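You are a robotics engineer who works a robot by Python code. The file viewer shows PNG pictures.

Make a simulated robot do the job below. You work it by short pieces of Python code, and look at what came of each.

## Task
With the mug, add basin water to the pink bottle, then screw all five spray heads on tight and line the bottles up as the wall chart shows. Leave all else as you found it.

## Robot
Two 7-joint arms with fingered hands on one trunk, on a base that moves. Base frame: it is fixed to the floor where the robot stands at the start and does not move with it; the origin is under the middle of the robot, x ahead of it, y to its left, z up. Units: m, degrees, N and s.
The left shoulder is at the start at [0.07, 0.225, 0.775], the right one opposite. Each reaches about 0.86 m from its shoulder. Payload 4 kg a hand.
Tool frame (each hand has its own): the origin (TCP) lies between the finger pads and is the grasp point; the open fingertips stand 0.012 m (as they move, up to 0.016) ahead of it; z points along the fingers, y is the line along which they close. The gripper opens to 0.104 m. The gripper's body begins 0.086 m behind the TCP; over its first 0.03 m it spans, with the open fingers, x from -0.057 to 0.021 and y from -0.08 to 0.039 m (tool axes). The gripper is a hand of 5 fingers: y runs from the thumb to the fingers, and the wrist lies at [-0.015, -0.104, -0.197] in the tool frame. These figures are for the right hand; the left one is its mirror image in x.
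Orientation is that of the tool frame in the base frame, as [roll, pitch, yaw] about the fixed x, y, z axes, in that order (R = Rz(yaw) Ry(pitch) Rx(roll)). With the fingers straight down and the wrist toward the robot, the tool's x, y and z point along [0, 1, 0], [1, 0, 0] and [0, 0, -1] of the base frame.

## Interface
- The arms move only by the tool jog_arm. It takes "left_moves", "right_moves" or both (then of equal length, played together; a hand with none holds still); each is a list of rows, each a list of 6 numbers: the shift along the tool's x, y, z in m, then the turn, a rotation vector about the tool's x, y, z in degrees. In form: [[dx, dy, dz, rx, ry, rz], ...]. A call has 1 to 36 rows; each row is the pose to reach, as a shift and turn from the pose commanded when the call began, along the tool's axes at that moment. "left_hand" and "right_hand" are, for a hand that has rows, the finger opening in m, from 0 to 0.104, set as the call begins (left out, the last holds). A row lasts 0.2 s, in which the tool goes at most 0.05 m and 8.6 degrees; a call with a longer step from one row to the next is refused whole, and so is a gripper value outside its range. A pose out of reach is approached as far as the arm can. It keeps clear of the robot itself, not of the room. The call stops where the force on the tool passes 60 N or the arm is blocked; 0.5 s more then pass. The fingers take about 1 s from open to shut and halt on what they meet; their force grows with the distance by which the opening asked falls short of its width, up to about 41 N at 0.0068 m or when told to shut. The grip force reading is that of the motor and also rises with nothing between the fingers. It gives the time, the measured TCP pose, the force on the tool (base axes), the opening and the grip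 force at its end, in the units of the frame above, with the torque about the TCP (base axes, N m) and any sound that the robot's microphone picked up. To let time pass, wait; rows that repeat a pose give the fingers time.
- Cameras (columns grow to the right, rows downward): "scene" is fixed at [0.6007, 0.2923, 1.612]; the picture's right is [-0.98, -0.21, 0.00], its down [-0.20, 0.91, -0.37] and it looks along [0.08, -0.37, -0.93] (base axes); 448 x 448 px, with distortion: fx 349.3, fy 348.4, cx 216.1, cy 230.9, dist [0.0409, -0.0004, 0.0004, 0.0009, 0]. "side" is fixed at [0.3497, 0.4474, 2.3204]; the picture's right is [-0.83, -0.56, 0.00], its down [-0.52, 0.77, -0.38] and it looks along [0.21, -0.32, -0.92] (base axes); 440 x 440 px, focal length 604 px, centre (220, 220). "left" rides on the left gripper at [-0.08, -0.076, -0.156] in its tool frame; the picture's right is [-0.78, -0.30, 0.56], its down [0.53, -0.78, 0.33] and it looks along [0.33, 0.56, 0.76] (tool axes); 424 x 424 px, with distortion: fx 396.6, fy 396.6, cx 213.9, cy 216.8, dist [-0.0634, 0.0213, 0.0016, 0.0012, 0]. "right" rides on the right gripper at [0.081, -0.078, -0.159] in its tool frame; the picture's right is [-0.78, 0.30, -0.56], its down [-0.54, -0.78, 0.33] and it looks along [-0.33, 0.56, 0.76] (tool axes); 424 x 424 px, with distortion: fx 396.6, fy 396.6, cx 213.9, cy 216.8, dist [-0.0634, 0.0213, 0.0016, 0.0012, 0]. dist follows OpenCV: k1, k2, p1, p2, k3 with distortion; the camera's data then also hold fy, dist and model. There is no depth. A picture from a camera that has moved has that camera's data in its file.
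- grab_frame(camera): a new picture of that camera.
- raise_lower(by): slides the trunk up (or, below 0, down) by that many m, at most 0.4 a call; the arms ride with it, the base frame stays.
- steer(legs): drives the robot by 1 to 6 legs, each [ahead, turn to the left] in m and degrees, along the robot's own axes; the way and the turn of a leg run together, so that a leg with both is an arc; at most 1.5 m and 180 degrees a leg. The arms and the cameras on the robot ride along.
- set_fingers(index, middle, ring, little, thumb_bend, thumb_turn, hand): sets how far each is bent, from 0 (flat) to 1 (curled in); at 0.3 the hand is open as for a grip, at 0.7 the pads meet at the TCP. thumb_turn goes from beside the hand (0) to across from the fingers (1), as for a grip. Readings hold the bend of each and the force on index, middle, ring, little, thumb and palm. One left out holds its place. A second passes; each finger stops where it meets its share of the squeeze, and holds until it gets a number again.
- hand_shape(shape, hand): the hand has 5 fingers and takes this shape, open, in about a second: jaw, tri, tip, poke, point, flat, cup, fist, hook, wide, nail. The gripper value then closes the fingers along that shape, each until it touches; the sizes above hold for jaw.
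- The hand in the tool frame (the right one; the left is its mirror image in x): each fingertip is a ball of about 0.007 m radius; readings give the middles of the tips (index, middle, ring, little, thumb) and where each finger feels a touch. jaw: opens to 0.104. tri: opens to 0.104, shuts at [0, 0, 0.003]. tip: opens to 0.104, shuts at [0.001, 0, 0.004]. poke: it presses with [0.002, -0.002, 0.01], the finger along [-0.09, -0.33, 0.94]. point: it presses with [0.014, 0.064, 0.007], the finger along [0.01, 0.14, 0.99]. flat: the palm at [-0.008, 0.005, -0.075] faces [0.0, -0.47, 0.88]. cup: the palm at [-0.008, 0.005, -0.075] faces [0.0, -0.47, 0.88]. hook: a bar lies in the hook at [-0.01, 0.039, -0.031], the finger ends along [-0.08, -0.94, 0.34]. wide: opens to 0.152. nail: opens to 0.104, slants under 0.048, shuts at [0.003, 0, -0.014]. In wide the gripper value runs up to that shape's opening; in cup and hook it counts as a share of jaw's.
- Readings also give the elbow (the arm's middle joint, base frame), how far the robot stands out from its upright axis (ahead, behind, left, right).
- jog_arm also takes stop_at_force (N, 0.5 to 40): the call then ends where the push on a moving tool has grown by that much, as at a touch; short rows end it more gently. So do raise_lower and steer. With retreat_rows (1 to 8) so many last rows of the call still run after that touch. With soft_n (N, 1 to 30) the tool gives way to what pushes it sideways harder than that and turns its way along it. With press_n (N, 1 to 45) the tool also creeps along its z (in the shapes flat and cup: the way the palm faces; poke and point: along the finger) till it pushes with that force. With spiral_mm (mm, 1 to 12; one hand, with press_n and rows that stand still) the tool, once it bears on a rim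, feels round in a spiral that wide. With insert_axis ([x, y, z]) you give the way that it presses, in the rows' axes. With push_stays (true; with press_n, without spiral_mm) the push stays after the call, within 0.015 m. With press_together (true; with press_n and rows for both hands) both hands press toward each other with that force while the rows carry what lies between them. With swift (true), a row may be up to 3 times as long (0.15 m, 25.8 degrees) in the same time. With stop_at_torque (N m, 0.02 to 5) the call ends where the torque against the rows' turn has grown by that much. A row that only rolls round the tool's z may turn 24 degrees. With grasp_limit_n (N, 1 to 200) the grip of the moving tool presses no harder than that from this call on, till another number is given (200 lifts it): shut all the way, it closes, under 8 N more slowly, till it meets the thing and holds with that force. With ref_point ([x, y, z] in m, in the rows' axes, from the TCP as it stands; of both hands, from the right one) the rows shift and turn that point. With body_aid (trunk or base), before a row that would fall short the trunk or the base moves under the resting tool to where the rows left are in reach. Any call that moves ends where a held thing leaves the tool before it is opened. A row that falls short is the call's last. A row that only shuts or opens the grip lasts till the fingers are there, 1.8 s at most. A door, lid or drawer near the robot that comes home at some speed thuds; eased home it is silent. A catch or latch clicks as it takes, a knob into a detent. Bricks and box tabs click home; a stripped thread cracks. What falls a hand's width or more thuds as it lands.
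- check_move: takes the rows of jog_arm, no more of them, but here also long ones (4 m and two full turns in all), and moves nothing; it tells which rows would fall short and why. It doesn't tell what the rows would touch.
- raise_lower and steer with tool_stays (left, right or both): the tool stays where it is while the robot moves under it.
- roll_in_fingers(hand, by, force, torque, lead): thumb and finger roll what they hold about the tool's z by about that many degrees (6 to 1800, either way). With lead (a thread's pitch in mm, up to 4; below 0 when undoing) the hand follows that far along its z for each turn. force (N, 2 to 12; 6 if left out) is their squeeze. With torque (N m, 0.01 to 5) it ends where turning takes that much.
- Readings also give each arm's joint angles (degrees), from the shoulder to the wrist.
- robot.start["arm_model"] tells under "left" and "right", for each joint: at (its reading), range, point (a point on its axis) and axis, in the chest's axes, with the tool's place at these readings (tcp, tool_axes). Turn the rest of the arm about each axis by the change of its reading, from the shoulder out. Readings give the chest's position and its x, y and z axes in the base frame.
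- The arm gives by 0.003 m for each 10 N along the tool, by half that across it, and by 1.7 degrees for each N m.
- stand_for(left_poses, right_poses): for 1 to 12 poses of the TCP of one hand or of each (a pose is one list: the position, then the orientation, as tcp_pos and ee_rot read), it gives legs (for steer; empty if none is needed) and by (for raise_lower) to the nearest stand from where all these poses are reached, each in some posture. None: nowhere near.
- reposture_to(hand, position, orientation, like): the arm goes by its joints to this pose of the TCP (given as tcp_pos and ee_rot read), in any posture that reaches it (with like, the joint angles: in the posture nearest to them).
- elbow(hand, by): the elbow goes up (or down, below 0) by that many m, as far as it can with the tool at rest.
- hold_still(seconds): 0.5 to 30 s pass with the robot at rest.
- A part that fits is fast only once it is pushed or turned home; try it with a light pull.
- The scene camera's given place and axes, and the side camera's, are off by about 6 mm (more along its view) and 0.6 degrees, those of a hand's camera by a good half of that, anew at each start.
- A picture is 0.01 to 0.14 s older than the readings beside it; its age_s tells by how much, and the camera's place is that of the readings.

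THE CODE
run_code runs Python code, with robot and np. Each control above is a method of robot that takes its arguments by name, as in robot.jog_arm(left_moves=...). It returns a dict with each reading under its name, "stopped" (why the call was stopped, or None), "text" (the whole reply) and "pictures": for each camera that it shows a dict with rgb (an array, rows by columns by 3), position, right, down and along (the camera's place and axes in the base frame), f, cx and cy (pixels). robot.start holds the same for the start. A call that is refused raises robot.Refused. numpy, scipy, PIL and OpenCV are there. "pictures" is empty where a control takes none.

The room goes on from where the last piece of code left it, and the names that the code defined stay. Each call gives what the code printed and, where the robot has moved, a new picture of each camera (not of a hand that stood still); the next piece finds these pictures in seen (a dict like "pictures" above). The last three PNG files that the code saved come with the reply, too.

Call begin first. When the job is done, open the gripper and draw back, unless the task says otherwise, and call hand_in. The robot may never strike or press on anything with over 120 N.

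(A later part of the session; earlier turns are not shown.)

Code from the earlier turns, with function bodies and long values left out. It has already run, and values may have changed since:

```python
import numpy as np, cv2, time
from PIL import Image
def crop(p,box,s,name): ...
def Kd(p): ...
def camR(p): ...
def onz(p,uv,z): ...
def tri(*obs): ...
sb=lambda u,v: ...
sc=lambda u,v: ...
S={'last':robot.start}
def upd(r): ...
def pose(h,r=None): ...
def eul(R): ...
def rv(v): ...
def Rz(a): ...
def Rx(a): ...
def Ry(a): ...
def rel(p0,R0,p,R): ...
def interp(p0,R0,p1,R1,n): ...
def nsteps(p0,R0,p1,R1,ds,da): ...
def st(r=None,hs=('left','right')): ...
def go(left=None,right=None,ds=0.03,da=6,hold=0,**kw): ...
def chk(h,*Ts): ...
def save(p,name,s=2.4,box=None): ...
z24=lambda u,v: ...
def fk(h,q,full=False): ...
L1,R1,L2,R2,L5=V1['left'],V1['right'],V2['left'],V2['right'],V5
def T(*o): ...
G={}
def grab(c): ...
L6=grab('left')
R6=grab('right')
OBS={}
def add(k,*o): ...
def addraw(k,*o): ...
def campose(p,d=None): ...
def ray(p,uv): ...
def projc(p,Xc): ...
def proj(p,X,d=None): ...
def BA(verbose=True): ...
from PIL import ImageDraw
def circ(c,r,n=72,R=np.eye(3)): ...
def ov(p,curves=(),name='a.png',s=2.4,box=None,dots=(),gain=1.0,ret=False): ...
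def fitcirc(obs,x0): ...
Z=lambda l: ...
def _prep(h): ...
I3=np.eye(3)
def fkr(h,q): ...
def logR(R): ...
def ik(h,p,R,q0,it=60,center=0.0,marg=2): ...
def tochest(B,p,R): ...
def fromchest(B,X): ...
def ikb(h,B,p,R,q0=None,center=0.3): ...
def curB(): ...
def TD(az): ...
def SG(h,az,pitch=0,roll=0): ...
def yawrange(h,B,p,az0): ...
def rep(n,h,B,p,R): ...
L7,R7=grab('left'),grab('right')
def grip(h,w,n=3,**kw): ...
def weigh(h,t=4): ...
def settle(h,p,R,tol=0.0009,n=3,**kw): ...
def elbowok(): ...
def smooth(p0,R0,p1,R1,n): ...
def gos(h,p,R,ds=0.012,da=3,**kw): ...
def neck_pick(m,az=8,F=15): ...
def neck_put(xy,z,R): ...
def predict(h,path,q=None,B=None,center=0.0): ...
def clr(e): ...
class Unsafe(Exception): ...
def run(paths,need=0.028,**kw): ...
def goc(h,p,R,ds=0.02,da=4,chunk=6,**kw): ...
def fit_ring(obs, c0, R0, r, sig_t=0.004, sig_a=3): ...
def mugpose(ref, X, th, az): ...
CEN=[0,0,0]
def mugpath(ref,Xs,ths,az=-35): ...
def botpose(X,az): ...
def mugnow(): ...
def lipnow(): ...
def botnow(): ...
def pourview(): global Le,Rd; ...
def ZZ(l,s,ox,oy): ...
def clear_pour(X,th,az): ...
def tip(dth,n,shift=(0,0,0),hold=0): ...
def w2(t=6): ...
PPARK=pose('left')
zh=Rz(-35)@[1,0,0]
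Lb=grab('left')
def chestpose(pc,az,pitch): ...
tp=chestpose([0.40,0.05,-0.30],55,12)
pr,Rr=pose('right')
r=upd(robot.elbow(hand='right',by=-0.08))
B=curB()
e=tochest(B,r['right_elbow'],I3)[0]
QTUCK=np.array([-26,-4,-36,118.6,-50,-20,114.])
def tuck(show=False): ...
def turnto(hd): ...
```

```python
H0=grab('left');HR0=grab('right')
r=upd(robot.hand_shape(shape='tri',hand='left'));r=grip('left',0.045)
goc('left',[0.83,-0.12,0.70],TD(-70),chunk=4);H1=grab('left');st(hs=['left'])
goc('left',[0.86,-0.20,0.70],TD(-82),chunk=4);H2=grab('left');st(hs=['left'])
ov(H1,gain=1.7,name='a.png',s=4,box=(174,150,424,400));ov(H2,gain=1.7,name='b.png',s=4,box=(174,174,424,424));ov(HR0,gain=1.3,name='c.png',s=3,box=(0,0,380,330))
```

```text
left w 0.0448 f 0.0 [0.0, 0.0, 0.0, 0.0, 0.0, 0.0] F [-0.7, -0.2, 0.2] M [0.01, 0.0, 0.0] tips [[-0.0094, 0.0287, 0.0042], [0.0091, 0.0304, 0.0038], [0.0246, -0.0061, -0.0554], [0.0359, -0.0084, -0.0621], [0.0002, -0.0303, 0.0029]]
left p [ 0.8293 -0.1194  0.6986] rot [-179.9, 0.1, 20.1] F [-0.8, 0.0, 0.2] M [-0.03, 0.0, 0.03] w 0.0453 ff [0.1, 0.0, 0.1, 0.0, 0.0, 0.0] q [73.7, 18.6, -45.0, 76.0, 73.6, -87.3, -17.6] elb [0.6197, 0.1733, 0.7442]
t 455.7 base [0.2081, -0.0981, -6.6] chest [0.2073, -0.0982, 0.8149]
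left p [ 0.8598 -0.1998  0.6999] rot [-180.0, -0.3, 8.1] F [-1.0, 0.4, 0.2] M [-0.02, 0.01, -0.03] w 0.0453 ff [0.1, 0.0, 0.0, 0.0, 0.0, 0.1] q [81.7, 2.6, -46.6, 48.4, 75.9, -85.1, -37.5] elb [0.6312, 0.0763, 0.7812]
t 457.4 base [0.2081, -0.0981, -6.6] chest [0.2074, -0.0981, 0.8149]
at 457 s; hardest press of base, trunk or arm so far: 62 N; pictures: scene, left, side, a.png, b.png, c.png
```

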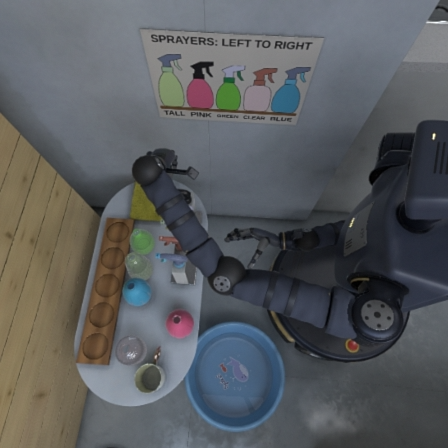

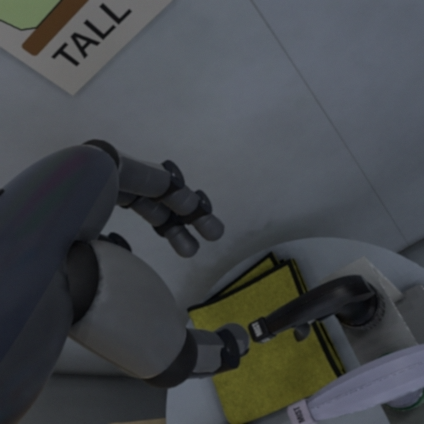

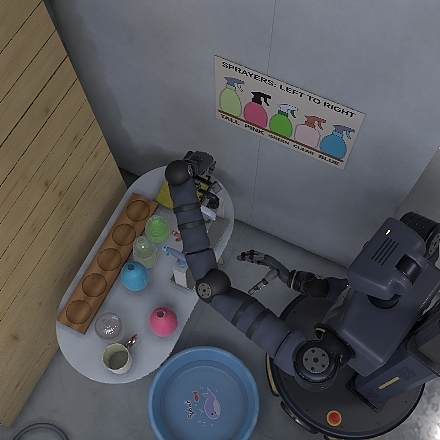

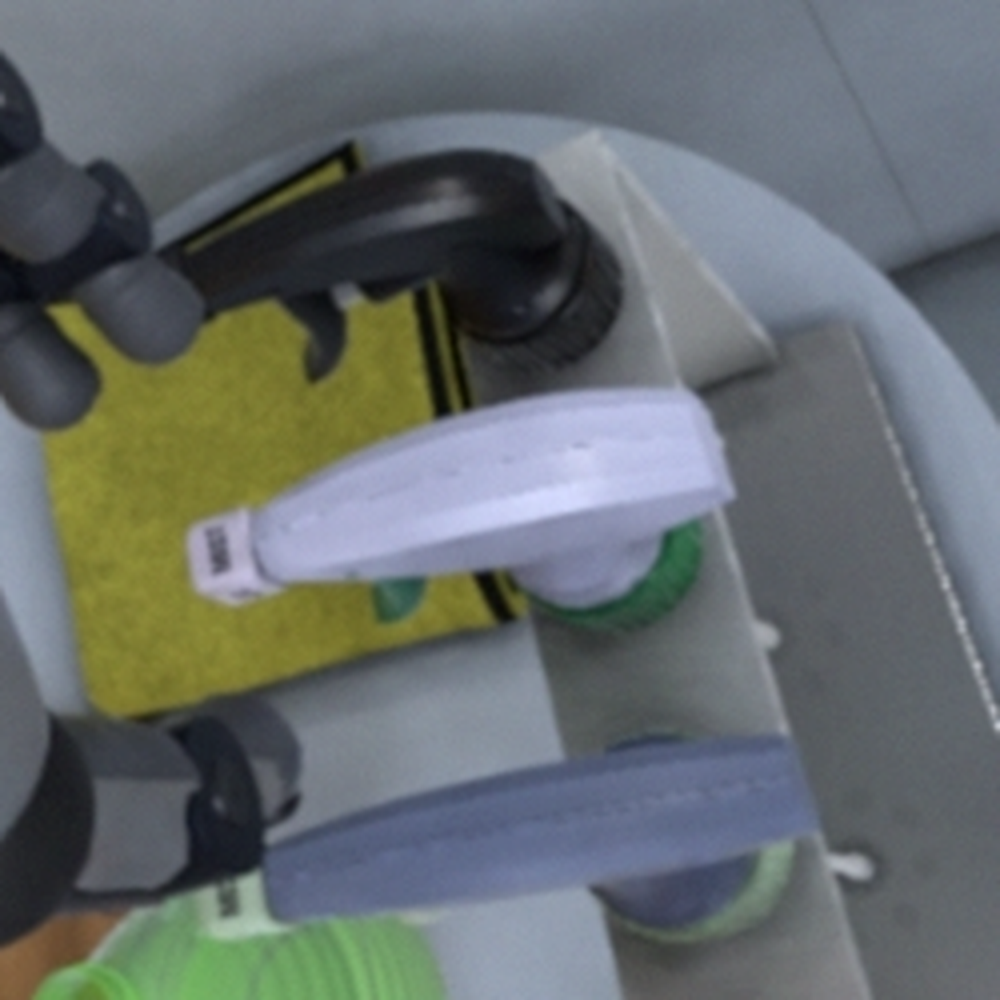

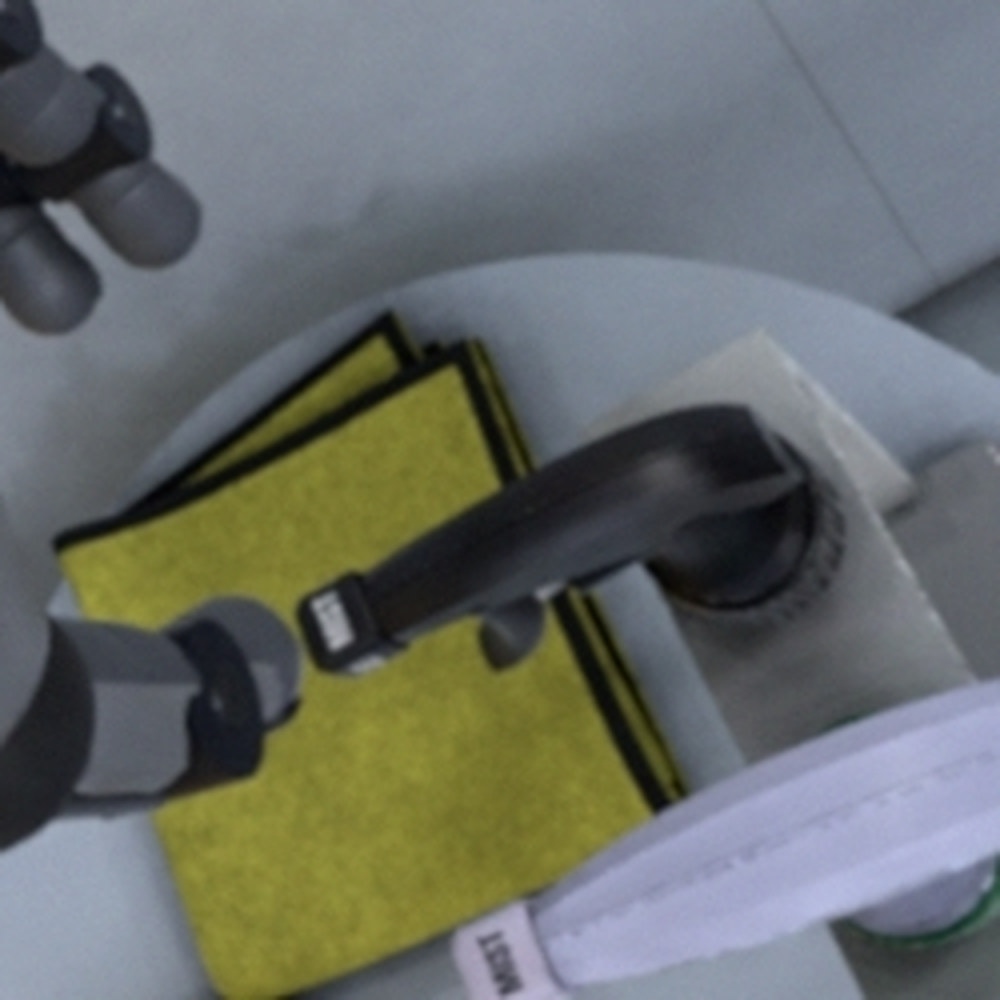

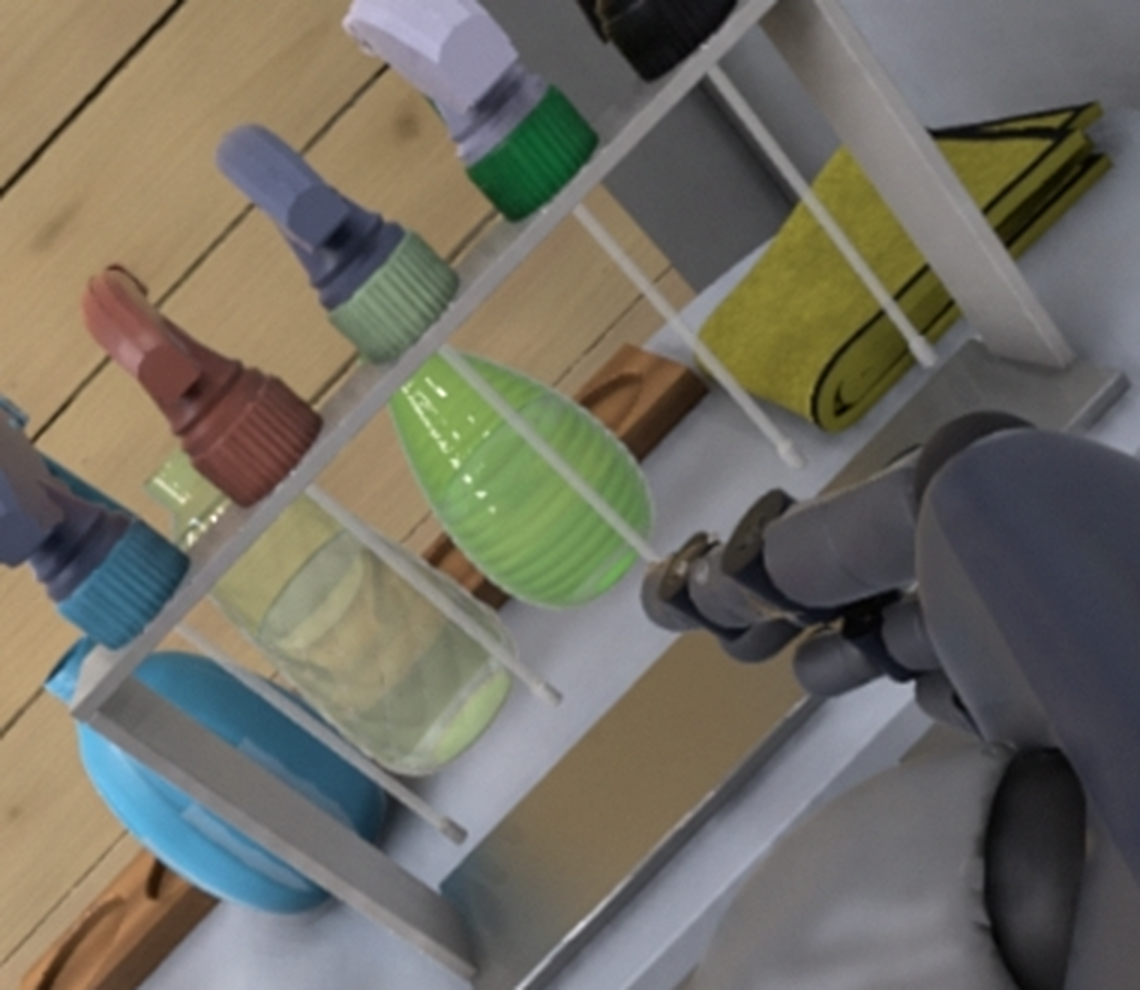

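```python
z3=lambda u,v:((u+.5)/3-.5,(v+.5)/3-.5)
tw=tri((HR0,z3(795,462)),(H1,ZZ([(765,635)],4,174,150)[0]),(R1,z24(363,605)),(R2,z24(378,629)));print('white tip',tw)
tb=tri((HR0,z3(931,362)),(R1,z24(431,641)),(R2,z24(443,666)));print('black tip',tb)
print('blue',tri((HR0,z3(460,838)),*OBS['tipblue']),'cop',tri((HR0,z3(555,700)),*OBS['tipcop']))
print('nzblack',tri((H2,ZZ([(333,620)],4,174,174)[0]),*OBS['nzblack']),'nzwhite',tri((H2,ZZ([(497,962)],4,174,174)[0]),(H1,ZZ([(217,550)],4,174,150)[0]),*OBS['nzwhite']))
HD={'blue':dict(a=np.array([0.7860,0.0183]),nz=G['nzblue'],L=0.120),'clear':dict(a=np.array([0.7940,-0.0351]),nz=G['nzcop'],L=0.113),'tall':dict(a=np.array([0.8015,-0.088]),nz=G['nztall'],L=0.141),
'green':dict(a=np.array([0.8093,-0.141]),nz=G['nzwhite'],L=0.115),'pink':dict(a=np.array([0.817,-0.194]),nz=G['nzblack'],L=0.12)}
for k,d_ in HD.items(): v=d_['nz'][:2]-d_['a'];d_['az']=np.degrees(np.arctan2(v[1],v[0]));print(k,d_['az'],np.linalg.norm(v))
def rect(p,o,ex,ey,xr,yr,res=0.00025,gain=1.5,grid=0.01):
    xs=np.arange(xr[0],xr[1],res);ys=np.arange(yr[1],yr[0],-res);X,Y=np.meshgrid(xs,ys)
    W=np.array(o)+X[...,None]*np.array(ex)+Y[...,None]*np.array(ey);uv=proj(p,W.reshape(-1,3)).reshape(*X.shape,2).astype(np.float32)
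    a=cv2.remap(np.asarray(p['rgb']).astype(np.uint8),uv[...,0],uv[...,1],cv2.INTER_CUBIC);a=np.clip(a*gain,0,255).astype(np.uint8)
    im=Image.fromarray(a);d=ImageDraw.Draw(im)
    for x in np.arange(np.ceil(xr[0]/grid),xr[1]/grid):
        for y in np.arange(np.ceil(yr[0]/grid),yr[1]/grid):
            u_=(x*grid-xr[0])/res;v_=(yr[1]-y*grid)/res;d.ellipse([u_-1,v_-1,u_+1,v_+1],fill='red' if x==0 or y==0 else 'yellow')
    return im
def tile(ims,name,cols=2):
    w=max(i.width for i in ims);h=max(i.height for i in ims);rows=-(-len(ims)//cols);o=Image.new('RGB',(w*cols,h*rows))
    for k,i in enumerate(ims): o.paste(i,((k%cols)*w,(k//cols)*h))
    o.save(name)
def hrect(p,k): 
    d_=HD[k];return rect(p,[*d_['a'],0.569],Rz(d_['az'])@[1,0,0],[0,0,1],(-0.035,0.075),(-0.01,0.085))
tile([hrect(L6,'blue'),hrect(L6,'clear'),hrect(R6,'green'),hrect(R6,'pink'),hrect(R7,'pink'),hrect(H0,'pink')],'a.png')
def trect(p,k,z): 
    d_=HD[k];return rect(p,[*d_['a'],z],Rz(d_['az'])@[1,0,0],Rz(d_['az'])@[0,1,0],(-0.035,0.075),(-0.03,0.03))
tile([trect(H2,'pink',0.63),trect(H1,'pink',0.63),trect(H2,'pink',0.586),trect(H1,'pink',0.586),trect(H1,'green',0.63),trect(H1,'green',0.586),trect(H1,'tall',0.63),trect(H1,'tall',0.586)],'b.png')
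```

```text
white tip (array([ 0.8097, -0.1413,  0.4534]), [0.0004, 0.001, 0.0008, 0.001])
black tip (array([ 0.8189, -0.1965,  0.443 ]), [0.0011, 0.0011, 0.0002])
blue (array([0.7875, 0.0186, 0.4471]), [0.0028, 0.0043, 0.0014, 0.0016, 0.0014, 0.0005, 0.0014]) cop (array([ 0.7942, -0.0352,  0.4561]), [0.0013, 0.0007, 0.0005, 0.001, 0.0013, 0.0009])
nzblack (array([ 0.8725, -0.1867,  0.6317]), [0.0013, 0.0003, 0.0007, 0.0012, 0.0008]) nzwhite (array([ 0.8602, -0.1338,  0.6305]), [0.0018, 0.0004, 0.0006, 0.0003, 0.0011, 0.0009])
blue 8.96878643037056 0.058608416242817825
clear 8.88619808477175 0.05582975279978698
tall 8.892634501323123 0.05843126875063193
green 7.843968131766725 0.05154313433570802
pink 7.123520149005633 0.05693929626444453
at 457 s; hardest press of base, trunk or arm so far: 62 N; pictures: a.png, b.png
```

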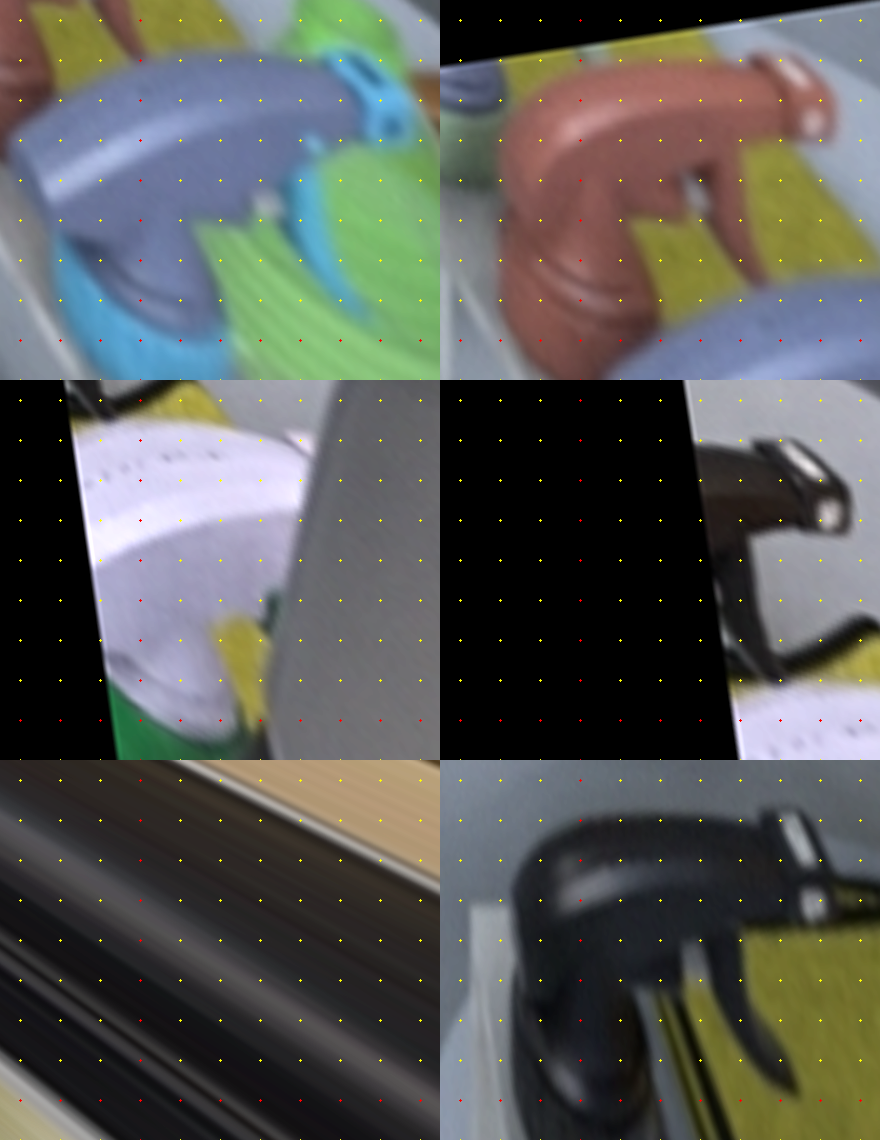

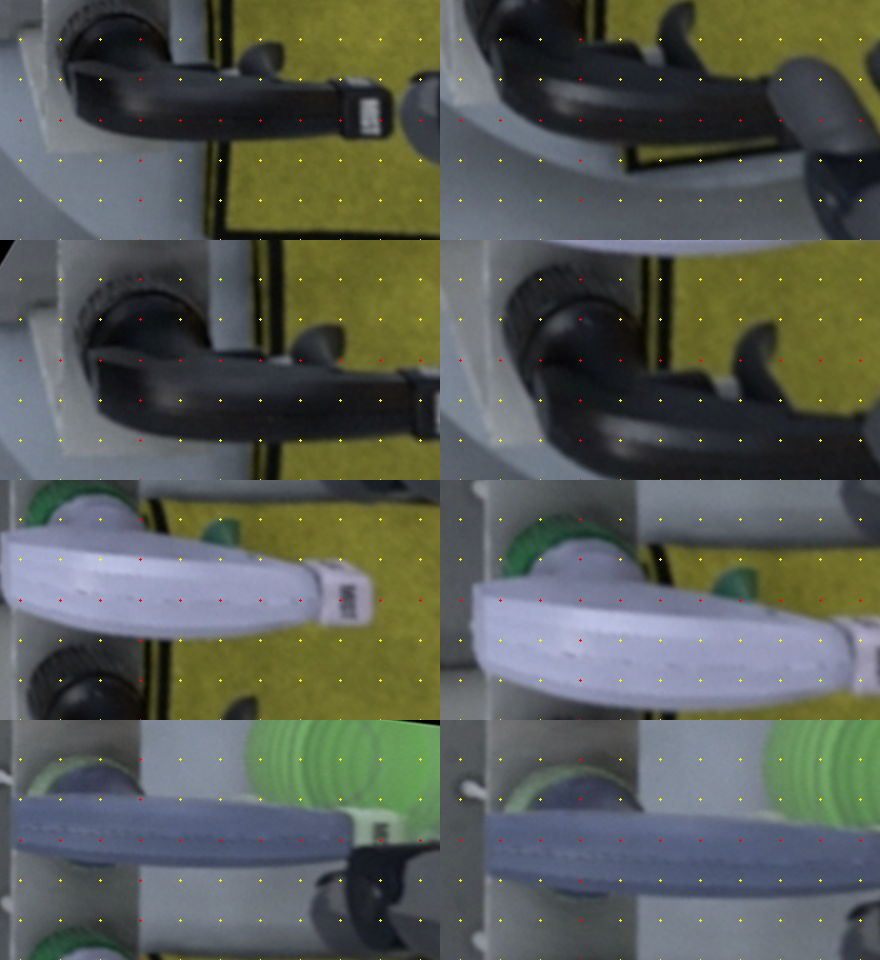

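```python
ZR=0.569
HD['pink']['a']=np.array([0.8175,-0.1938]);HD['green']['a']=np.array([0.8097,-0.141])
def head_target(k,ahead=0.006,z=0.053):
    d_=HD[k];return np.r_[d_['a'],ZR+z]+ahead*(Rz(d_['az'])@[1,0,0]),TD(d_['az']-90)
pt,Rt=head_target('pink')
r=grip('left',0.03)
goc('left',pt+[0,0,0.035],Rt,ds=0.012);settle('left',pt+[0,0,0.035],Rt)
H3=grab('left')
r=go(left=(pt,Rt),ds=0.003,stop_at_force=2);st(hs=['left'])
H4=grab('left')
def headcurves(o,Rh,L):
    return [circ(o,0.0158,R=Rh),circ(o+Rh@[0,0,0.016],0.0158,R=Rh),np.array([o+Rh@[0.055,0,0.062],o+Rh@[0,0,0.064],o,o-Rh@[0,0,L]])]
o=np.r_[HD['pink']['a'],ZR];Rh=Rz(HD['pink']['az'])
tile([ov(H3,headcurves(o,Rh,0.125),gain=1.8,s=3,box=(120,150,400,424),ret=True),ov(H4,headcurves(o,Rh,0.125),gain=1.8,s=3,box=(120,150,400,424),ret=True)],'a.png')
```

```text
left w 0.0272 f 0.1 [0.1, 0.0, 0.0, 0.0, 0.0, 0.0] F [0.2, -0.1, -0.5] M [0.02, -0.02, -0.02] tips [[-0.0072, 0.0229, 0.0045], [0.0091, 0.0215, 0.0042], [0.0246, -0.0061, -0.0554], [0.037, -0.0081, -0.0613], [0.0002, -0.0229, 0.0029]]
settled left [ 0.0001 -0.      0.0002] [-0.   0.1 -0.1]
left p [ 0.8225 -0.1926  0.6206] rot [180.0, 0.2, 7.0] F [-0.4, -0.6, 0.4] M [0.0, 0.01, 0.0] w 0.0275 ff [0.1, 0.0, 0.0, 0.0, 0.0, 0.1] q [69.9, 9.1, -49.5, 65.2, 74.5, -81.0, -32.6] elb [0.6166, 0.114, 0.7135]
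t 463.0 base [0.2081, -0.0981, -6.6] chest [0.2097, -0.0995, 0.8137]
at 463 s; hardest press of base, trunk or arm so far: 62 N; pictures: scene, left, side, a.png
```

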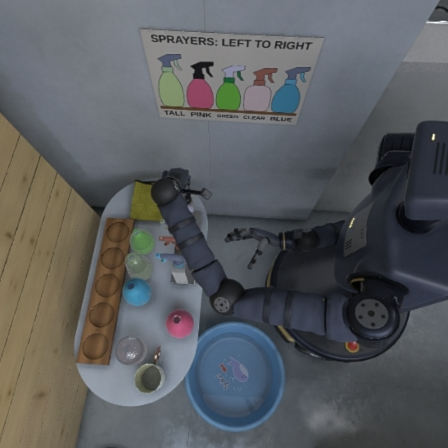

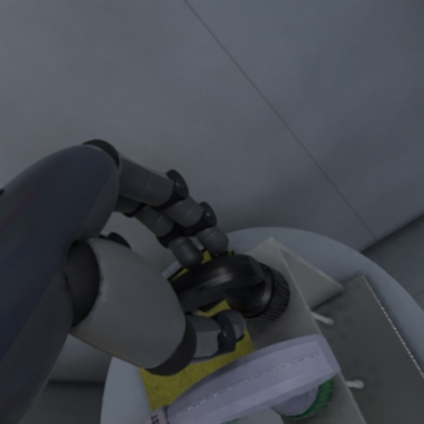

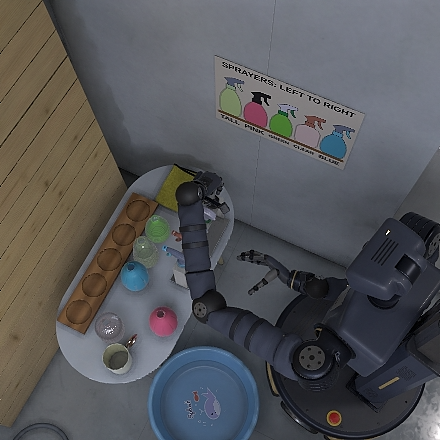

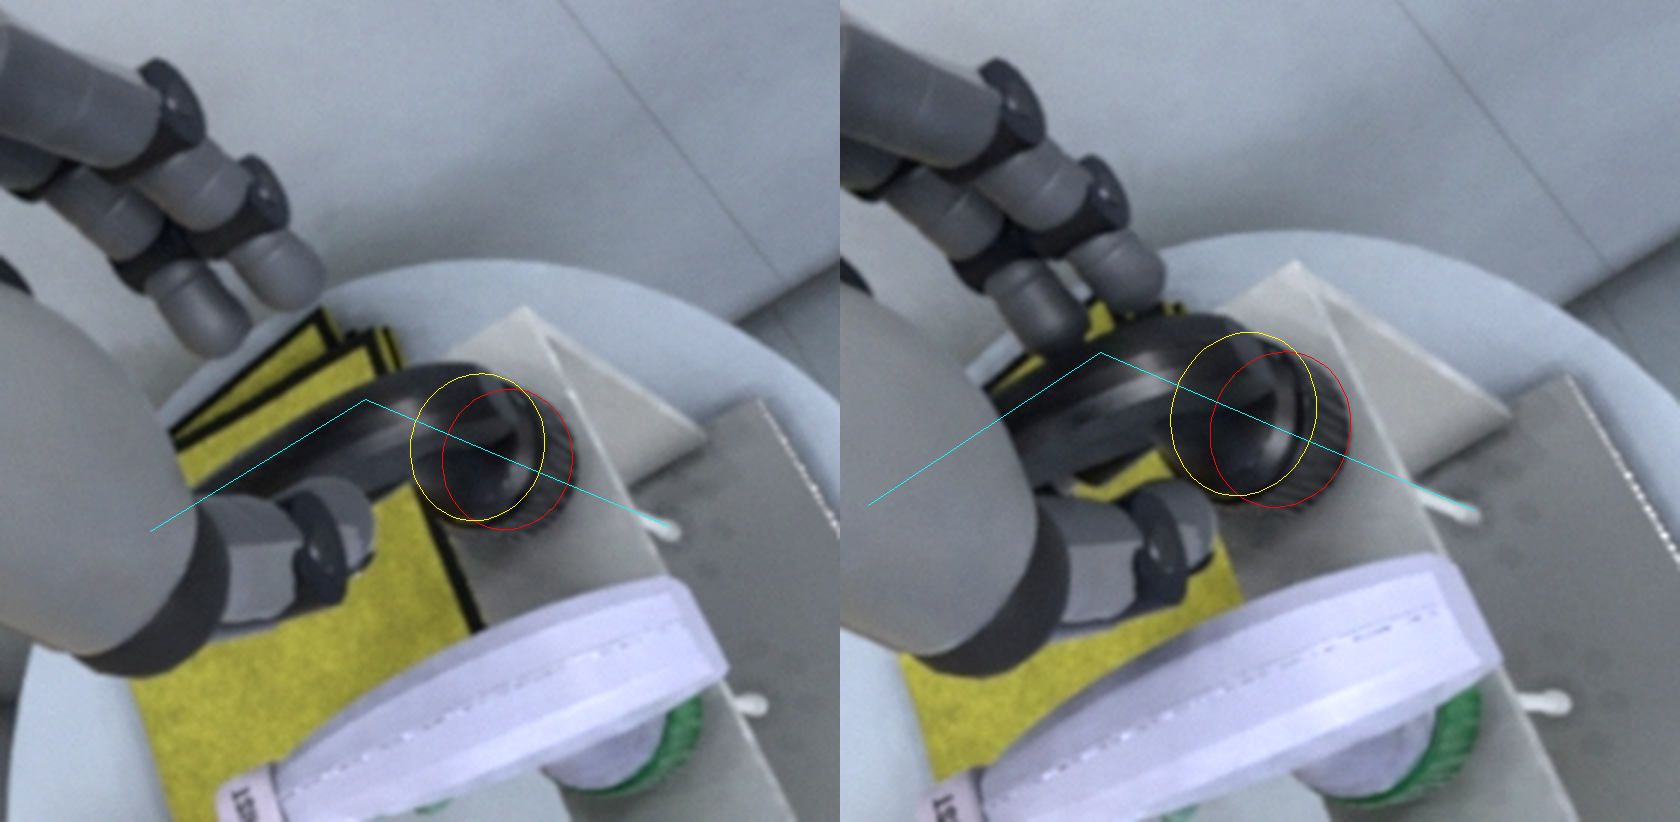

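```python
r=grip('left',0.0,n=4,grasp_limit_n=20);print(r['left_touch'])
H5=grab('left')
p,R=pose('left');HT=(R.T@(o+[0,0.001,0]-p),R.T@Rh)
r=go(left=(p+[0,0,0.03],R),ds=0.003,stop_at_force=2.5);weigh('left',3)
H6=grab('left');HR1=grab('right')
def headnow():
    p,R=pose('left');return p+R@HT[0],R@HT[1]
tile([ov(H5,headcurves(o,Rh,0.125),gain=1.8,s=3,box=(120,150,400,424),ret=True),ov(H6,headcurves(*headnow(),0.125),gain=1.8,s=3,box=(120,150,400,424),ret=True)],'a.png')
ov(HR1,headcurves(*headnow(),0.125),gain=1.3,s=5,box=(170,0,370,180),name='b.png')
```

```text
left w 0.0047 f 20.2 [12.2, 8.4, 0.0, 0.0, 19.7, 0.0] F [0.0, -0.7, -0.1] M [-0.04, 0.04, 0.03] tips [[-0.0098, 0.0076, 0.0047], [0.0097, 0.011, 0.0041], [0.0244, -0.007, -0.062], [0.0363, -0.0074, -0.0668], [0.0004, -0.0137, 0.0027]]
[[-0.0089, 0.0037, 0.0048], [0.0108, 0.0065, 0.004], None, None, [-0.0005, -0.0087, 0.0027]]
left mean F [-0.02, -0.13, -0.31] M [0.0, -0.01, 0.02] ff [13.4, 7.4, 0.0, 0.0, 20.0, 0.0]
at 471 s; hardest press of base, trunk or arm so far: 62 N; pictures: scene, left, side, a.png, b.png
```

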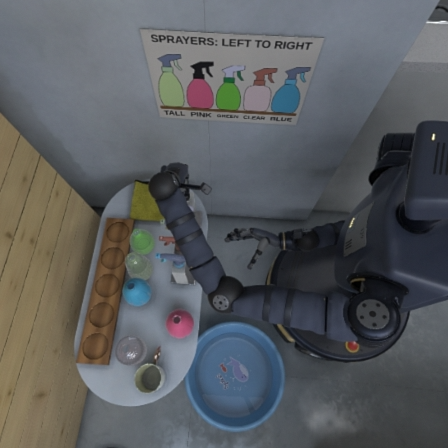

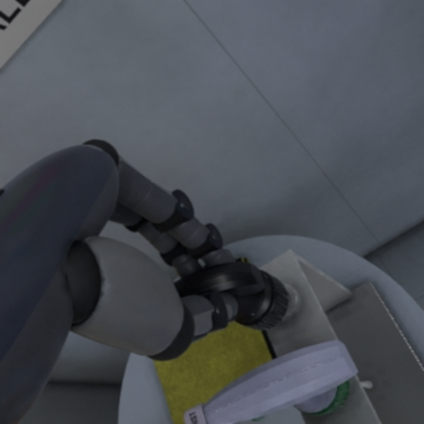

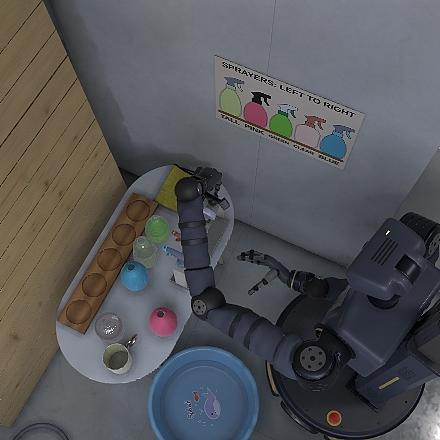

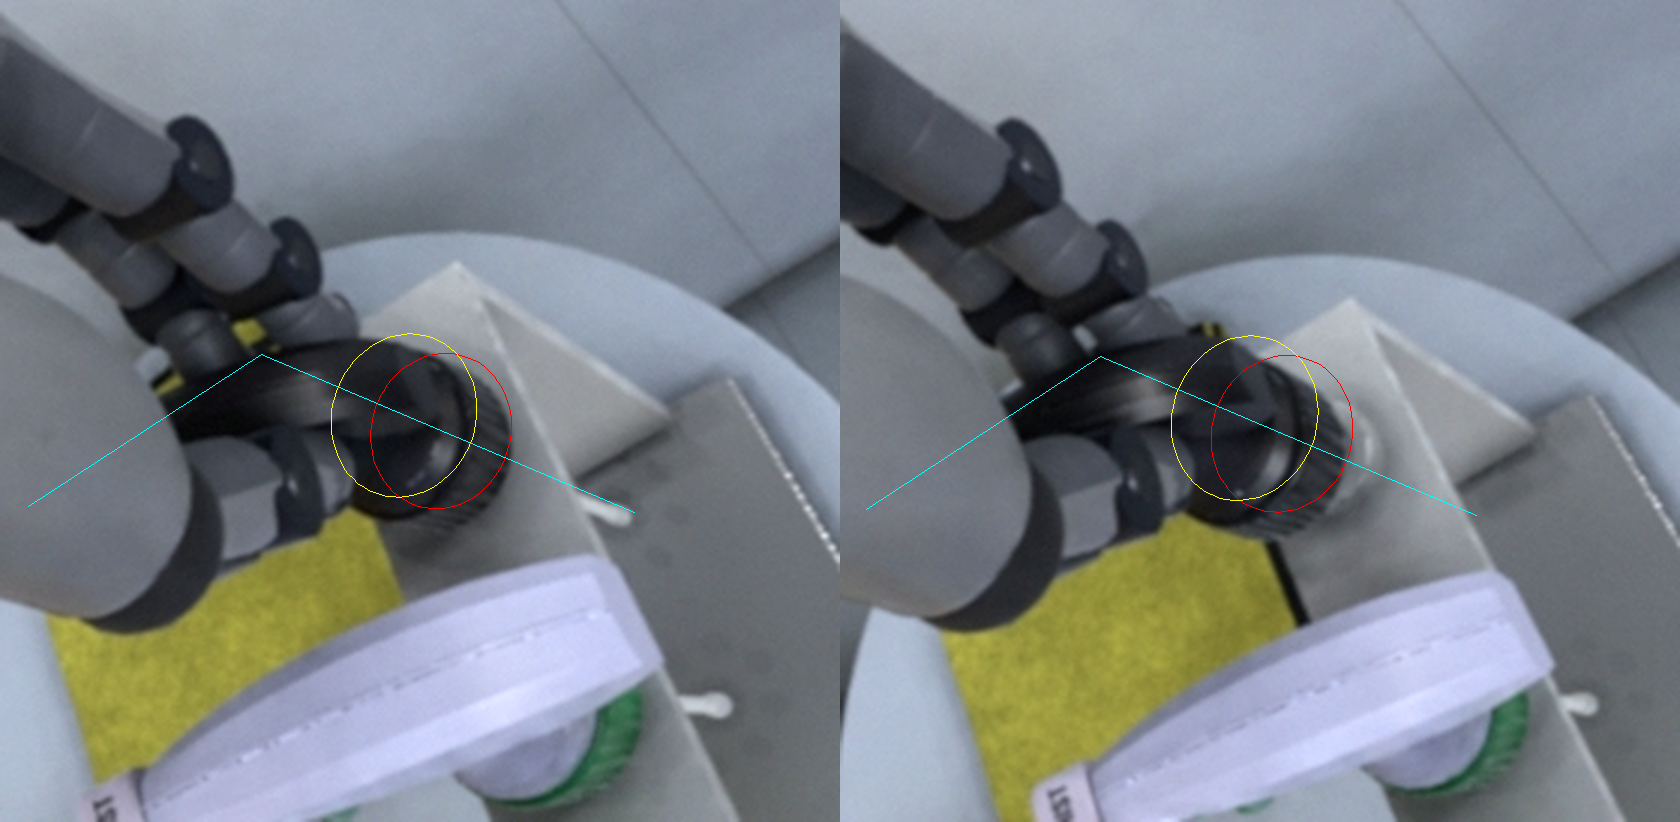

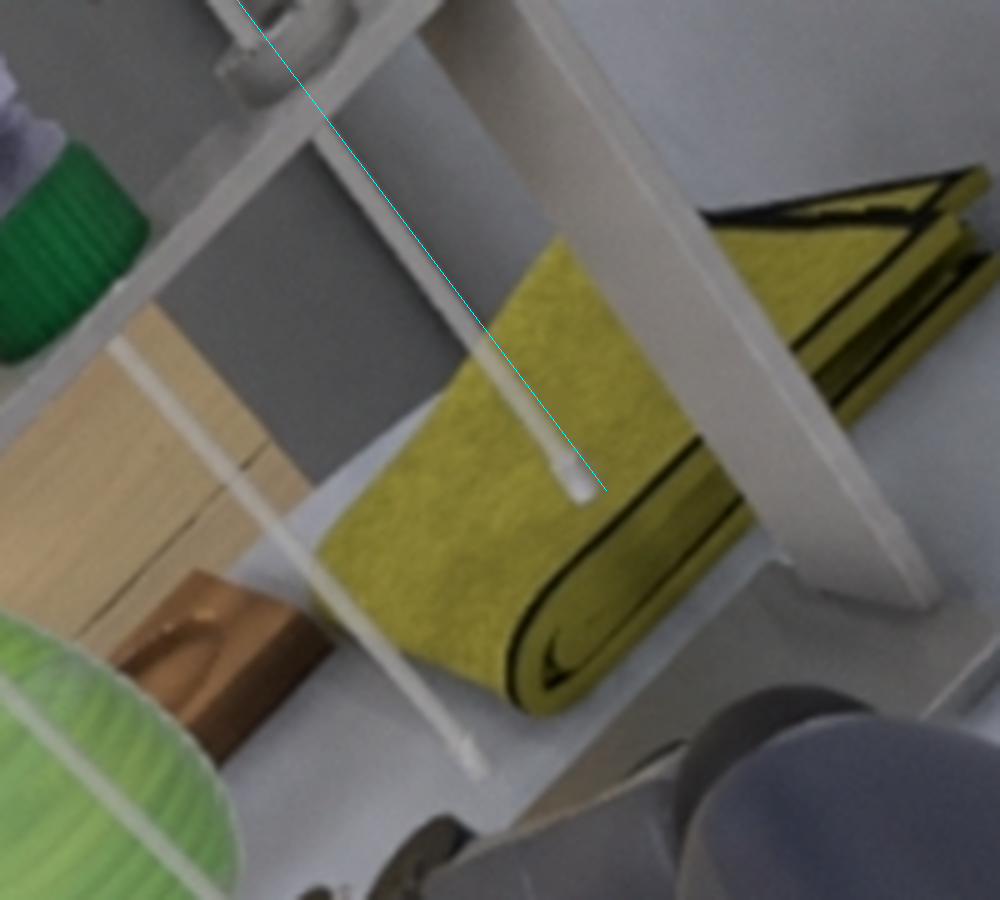

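```python
p,R=pose('left')
r=go(left=(p+[0.001,-0.002,0.125],R),ds=0.005,stop_at_force=2.5);st(hs=['left'])
H6=grab('left');HR1=grab('right')
ov(H6,headcurves(*headnow(),0.125),gain=1.8,s=3,box=(120,150,400,424))
if not r['stopped']:
    p,R=pose('left')
    goc('left',[0.80,-0.15,0.84],R,chunk=4)
    goc('left',[0.78,0.0,0.84],TD(-45),chunk=4);st(hs=['left'])
    H7=grab('left');ov(H7,headcurves(*headnow(),0.125),gain=1.8,s=3,box=(120,150,400,424),name='b.png')
```

```text
left p [ 0.8221 -0.1948  0.7774] rot [180.0, -0.3, 7.0] F [-0.4, -0.1, -1.2] M [0.0, 0.01, -0.03] w 0.005 ff [12.4, 8.0, 0.0, 0.0, 20.1, 0.0] q [86.5, 4.5, -44.4, 56.9, 78.4, -92.5, -29.2] elb [0.6321, 0.0927, 0.8077]
t 476.3 base [0.2081, -0.0981, -6.6] chest [0.2097, -0.0994, 0.8137]
left p [0.778  0.0007 0.8406] rot [-179.8, 0.2, 44.8] F [-0.2, 0.3, -0.7] M [-0.01, -0.02, -0.03] w 0.0048 ff [12.1, 7.9, 0.1, 0.0, 19.6, 0.0] q [89.2, 37.8, -46.6, 93.0, 82.0, -97.1, 12.6] elb [0.5946, 0.2752, 0.8244]
t 480.4 base [0.2081, -0.0981, -6.6] chest [0.2091, -0.1003, 0.815]
at 480 s; hardest press of base, trunk or arm so far: 62 N; pictures: scene, left, side, a.png, b.png
```

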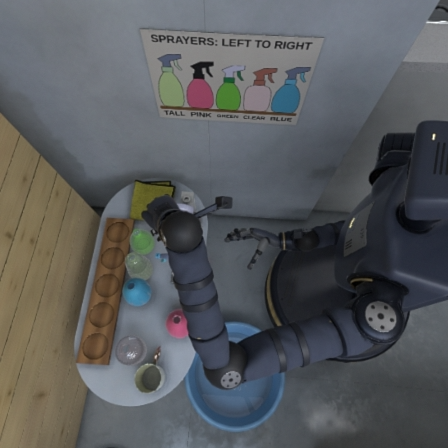

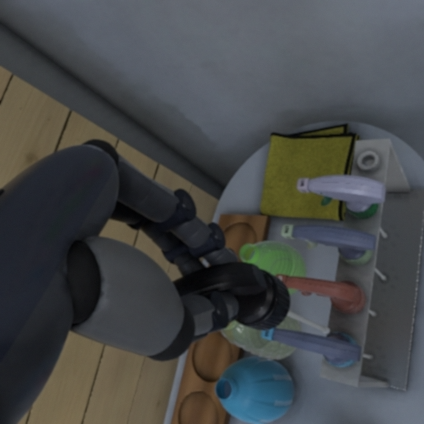

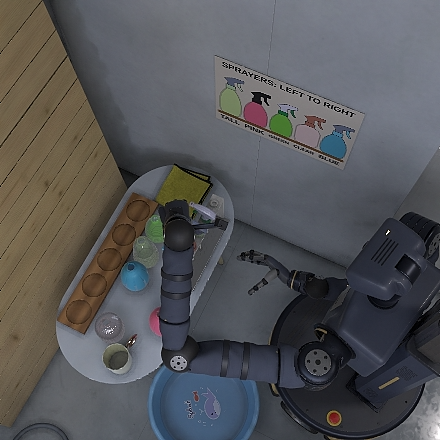

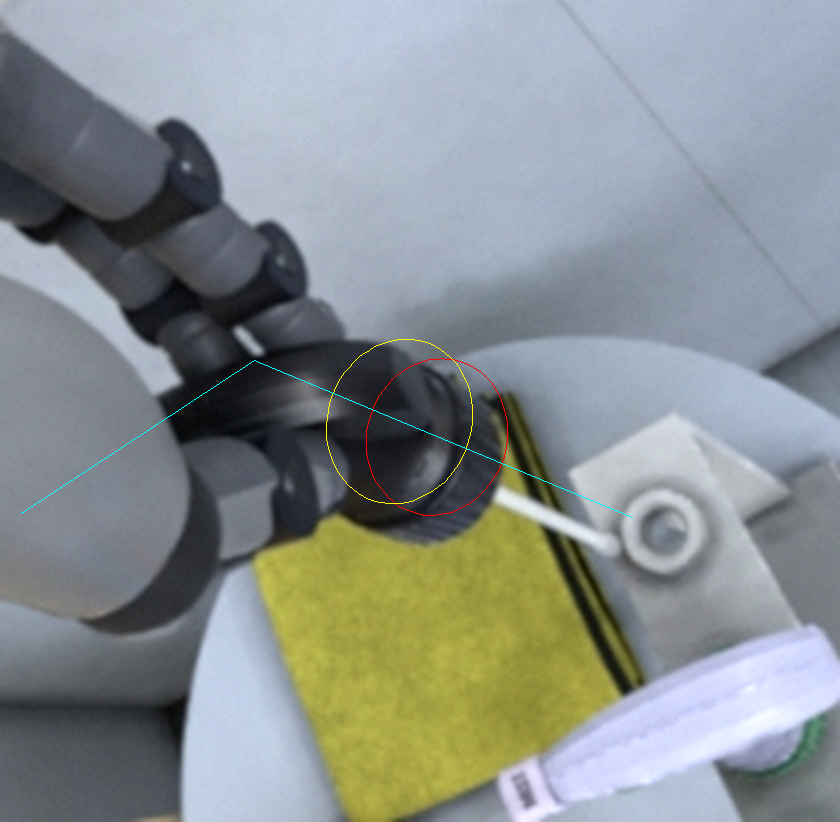

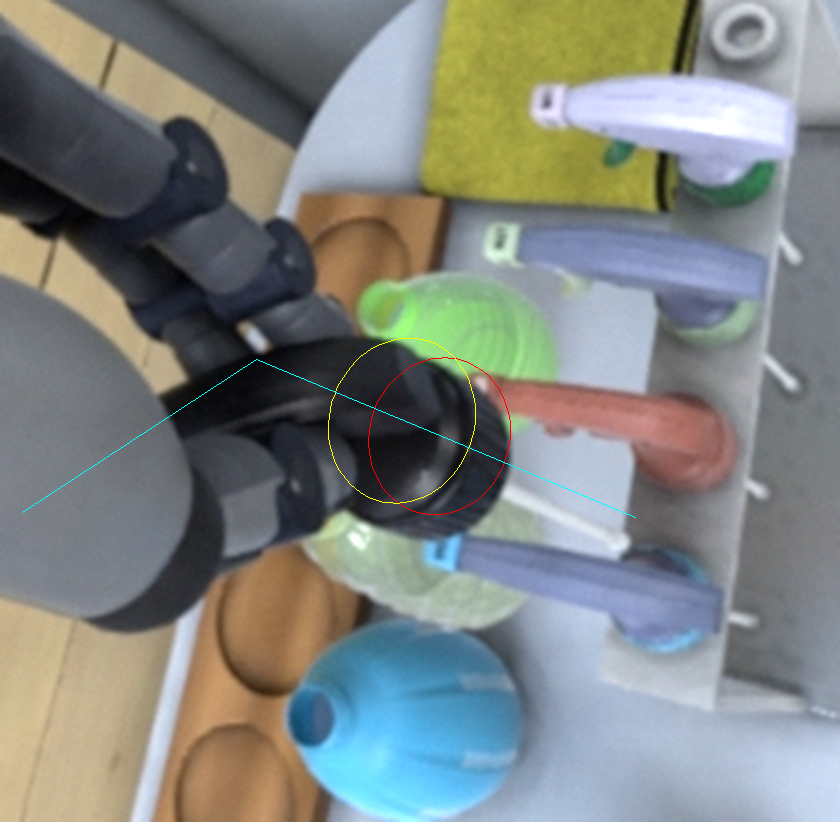

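```python
turnto(15); st()
goc('left',[0.755,0.19,0.80],TD(20),chunk=4); st(hs=['left'])
PKm=np.array([0.753,0.183,0.555])
RV=SG('right',50,12);zh=Rz(50)@[1,0,0]
PV=np.array([PKm[0],PKm[1],0.477])+0.003*zh
goc('right',PV-0.085*zh-0.006*RV[:,1]+[0,0,0.008],RV,ds=0.012,chunk=4); st(hs=['right'])
La=grab('left');Ra=grab('right')
ov(La,headcurves(*headnow(),0.125)+[circ(PKm,.013)],gain=1.8,s=4,box=(174,174,424,424));ov(Ra,headcurves(*headnow(),0.125)+[circ(PKm,.013)],gain=1.3,name='b.png')
```

```text
base [0.2082, -0.1023, 15.2]
left p [0.7022 0.2021 0.8405] rot [-179.8, 0.2, 66.8] F [-0.3, -0.4, -0.6] M [0.01, -0.02, -0.02] w 0.0048 ff [12.1, 7.7, 0.0, 0.1, 19.5, 0.0] q [89.4, 37.7, -46.7, 93.0, 81.8, -97.3, 13.0] elb [0.4298, 0.3888, 0.8253]
right p [0.5762 0.078  0.5178] rot [174.1, -78.4, 77.3] F [0.3, -0.3, 0.5] M [0.0, -0.03, 0.0] w 0.1029 ff [0.0, 0.1, 0.0, 0.1, 0.0, 0.1] q [-22.5, 0.2, -40.3, 118.2, -56.8, -25.2, 124.4] elb [0.2234, -0.3172, 0.5063]
t 482.1 base [0.2082, -0.1023, 15.2] chest [0.209, -0.1001, 0.815]
left p [0.754  0.19   0.7992] rot [179.9, -0.3, 110.1] F [0.7, 0.7, 0.2] M [-0.02, 0.0, -0.02] w 0.0048 ff [12.0, 7.7, 0.0, 0.0, 19.5, 0.1] q [90.8, 28.9, -58.0, 92.7, 56.6, -104.6, 54.7] elb [0.4626, 0.3536, 0.8319]
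t 484.7 base [0.2082, -0.1023, 15.2] chest [0.2091, -0.1002, 0.815]
right p [0.6973 0.1251 0.4853] rot [-178.6, -77.8, 48.9] F [0.8, 0.7, -0.4] M [-0.05, 0.01, 0.01] w 0.1029 ff [0.0, 0.0, 0.0, 0.0, 0.0, 0.0] q [12.4, -0.5, -59.3, 90.0, -65.3, -64.4, 160.5] elb [0.4079, -0.2579, 0.4932]
t 488.6 base [0.2082, -0.1023, 15.2] chest [0.209, -0.1002, 0.8154]
at 489 s; hardest press of base, trunk or arm so far: 62 N; pictures: scene, right, left, side, a.png, b.png
```

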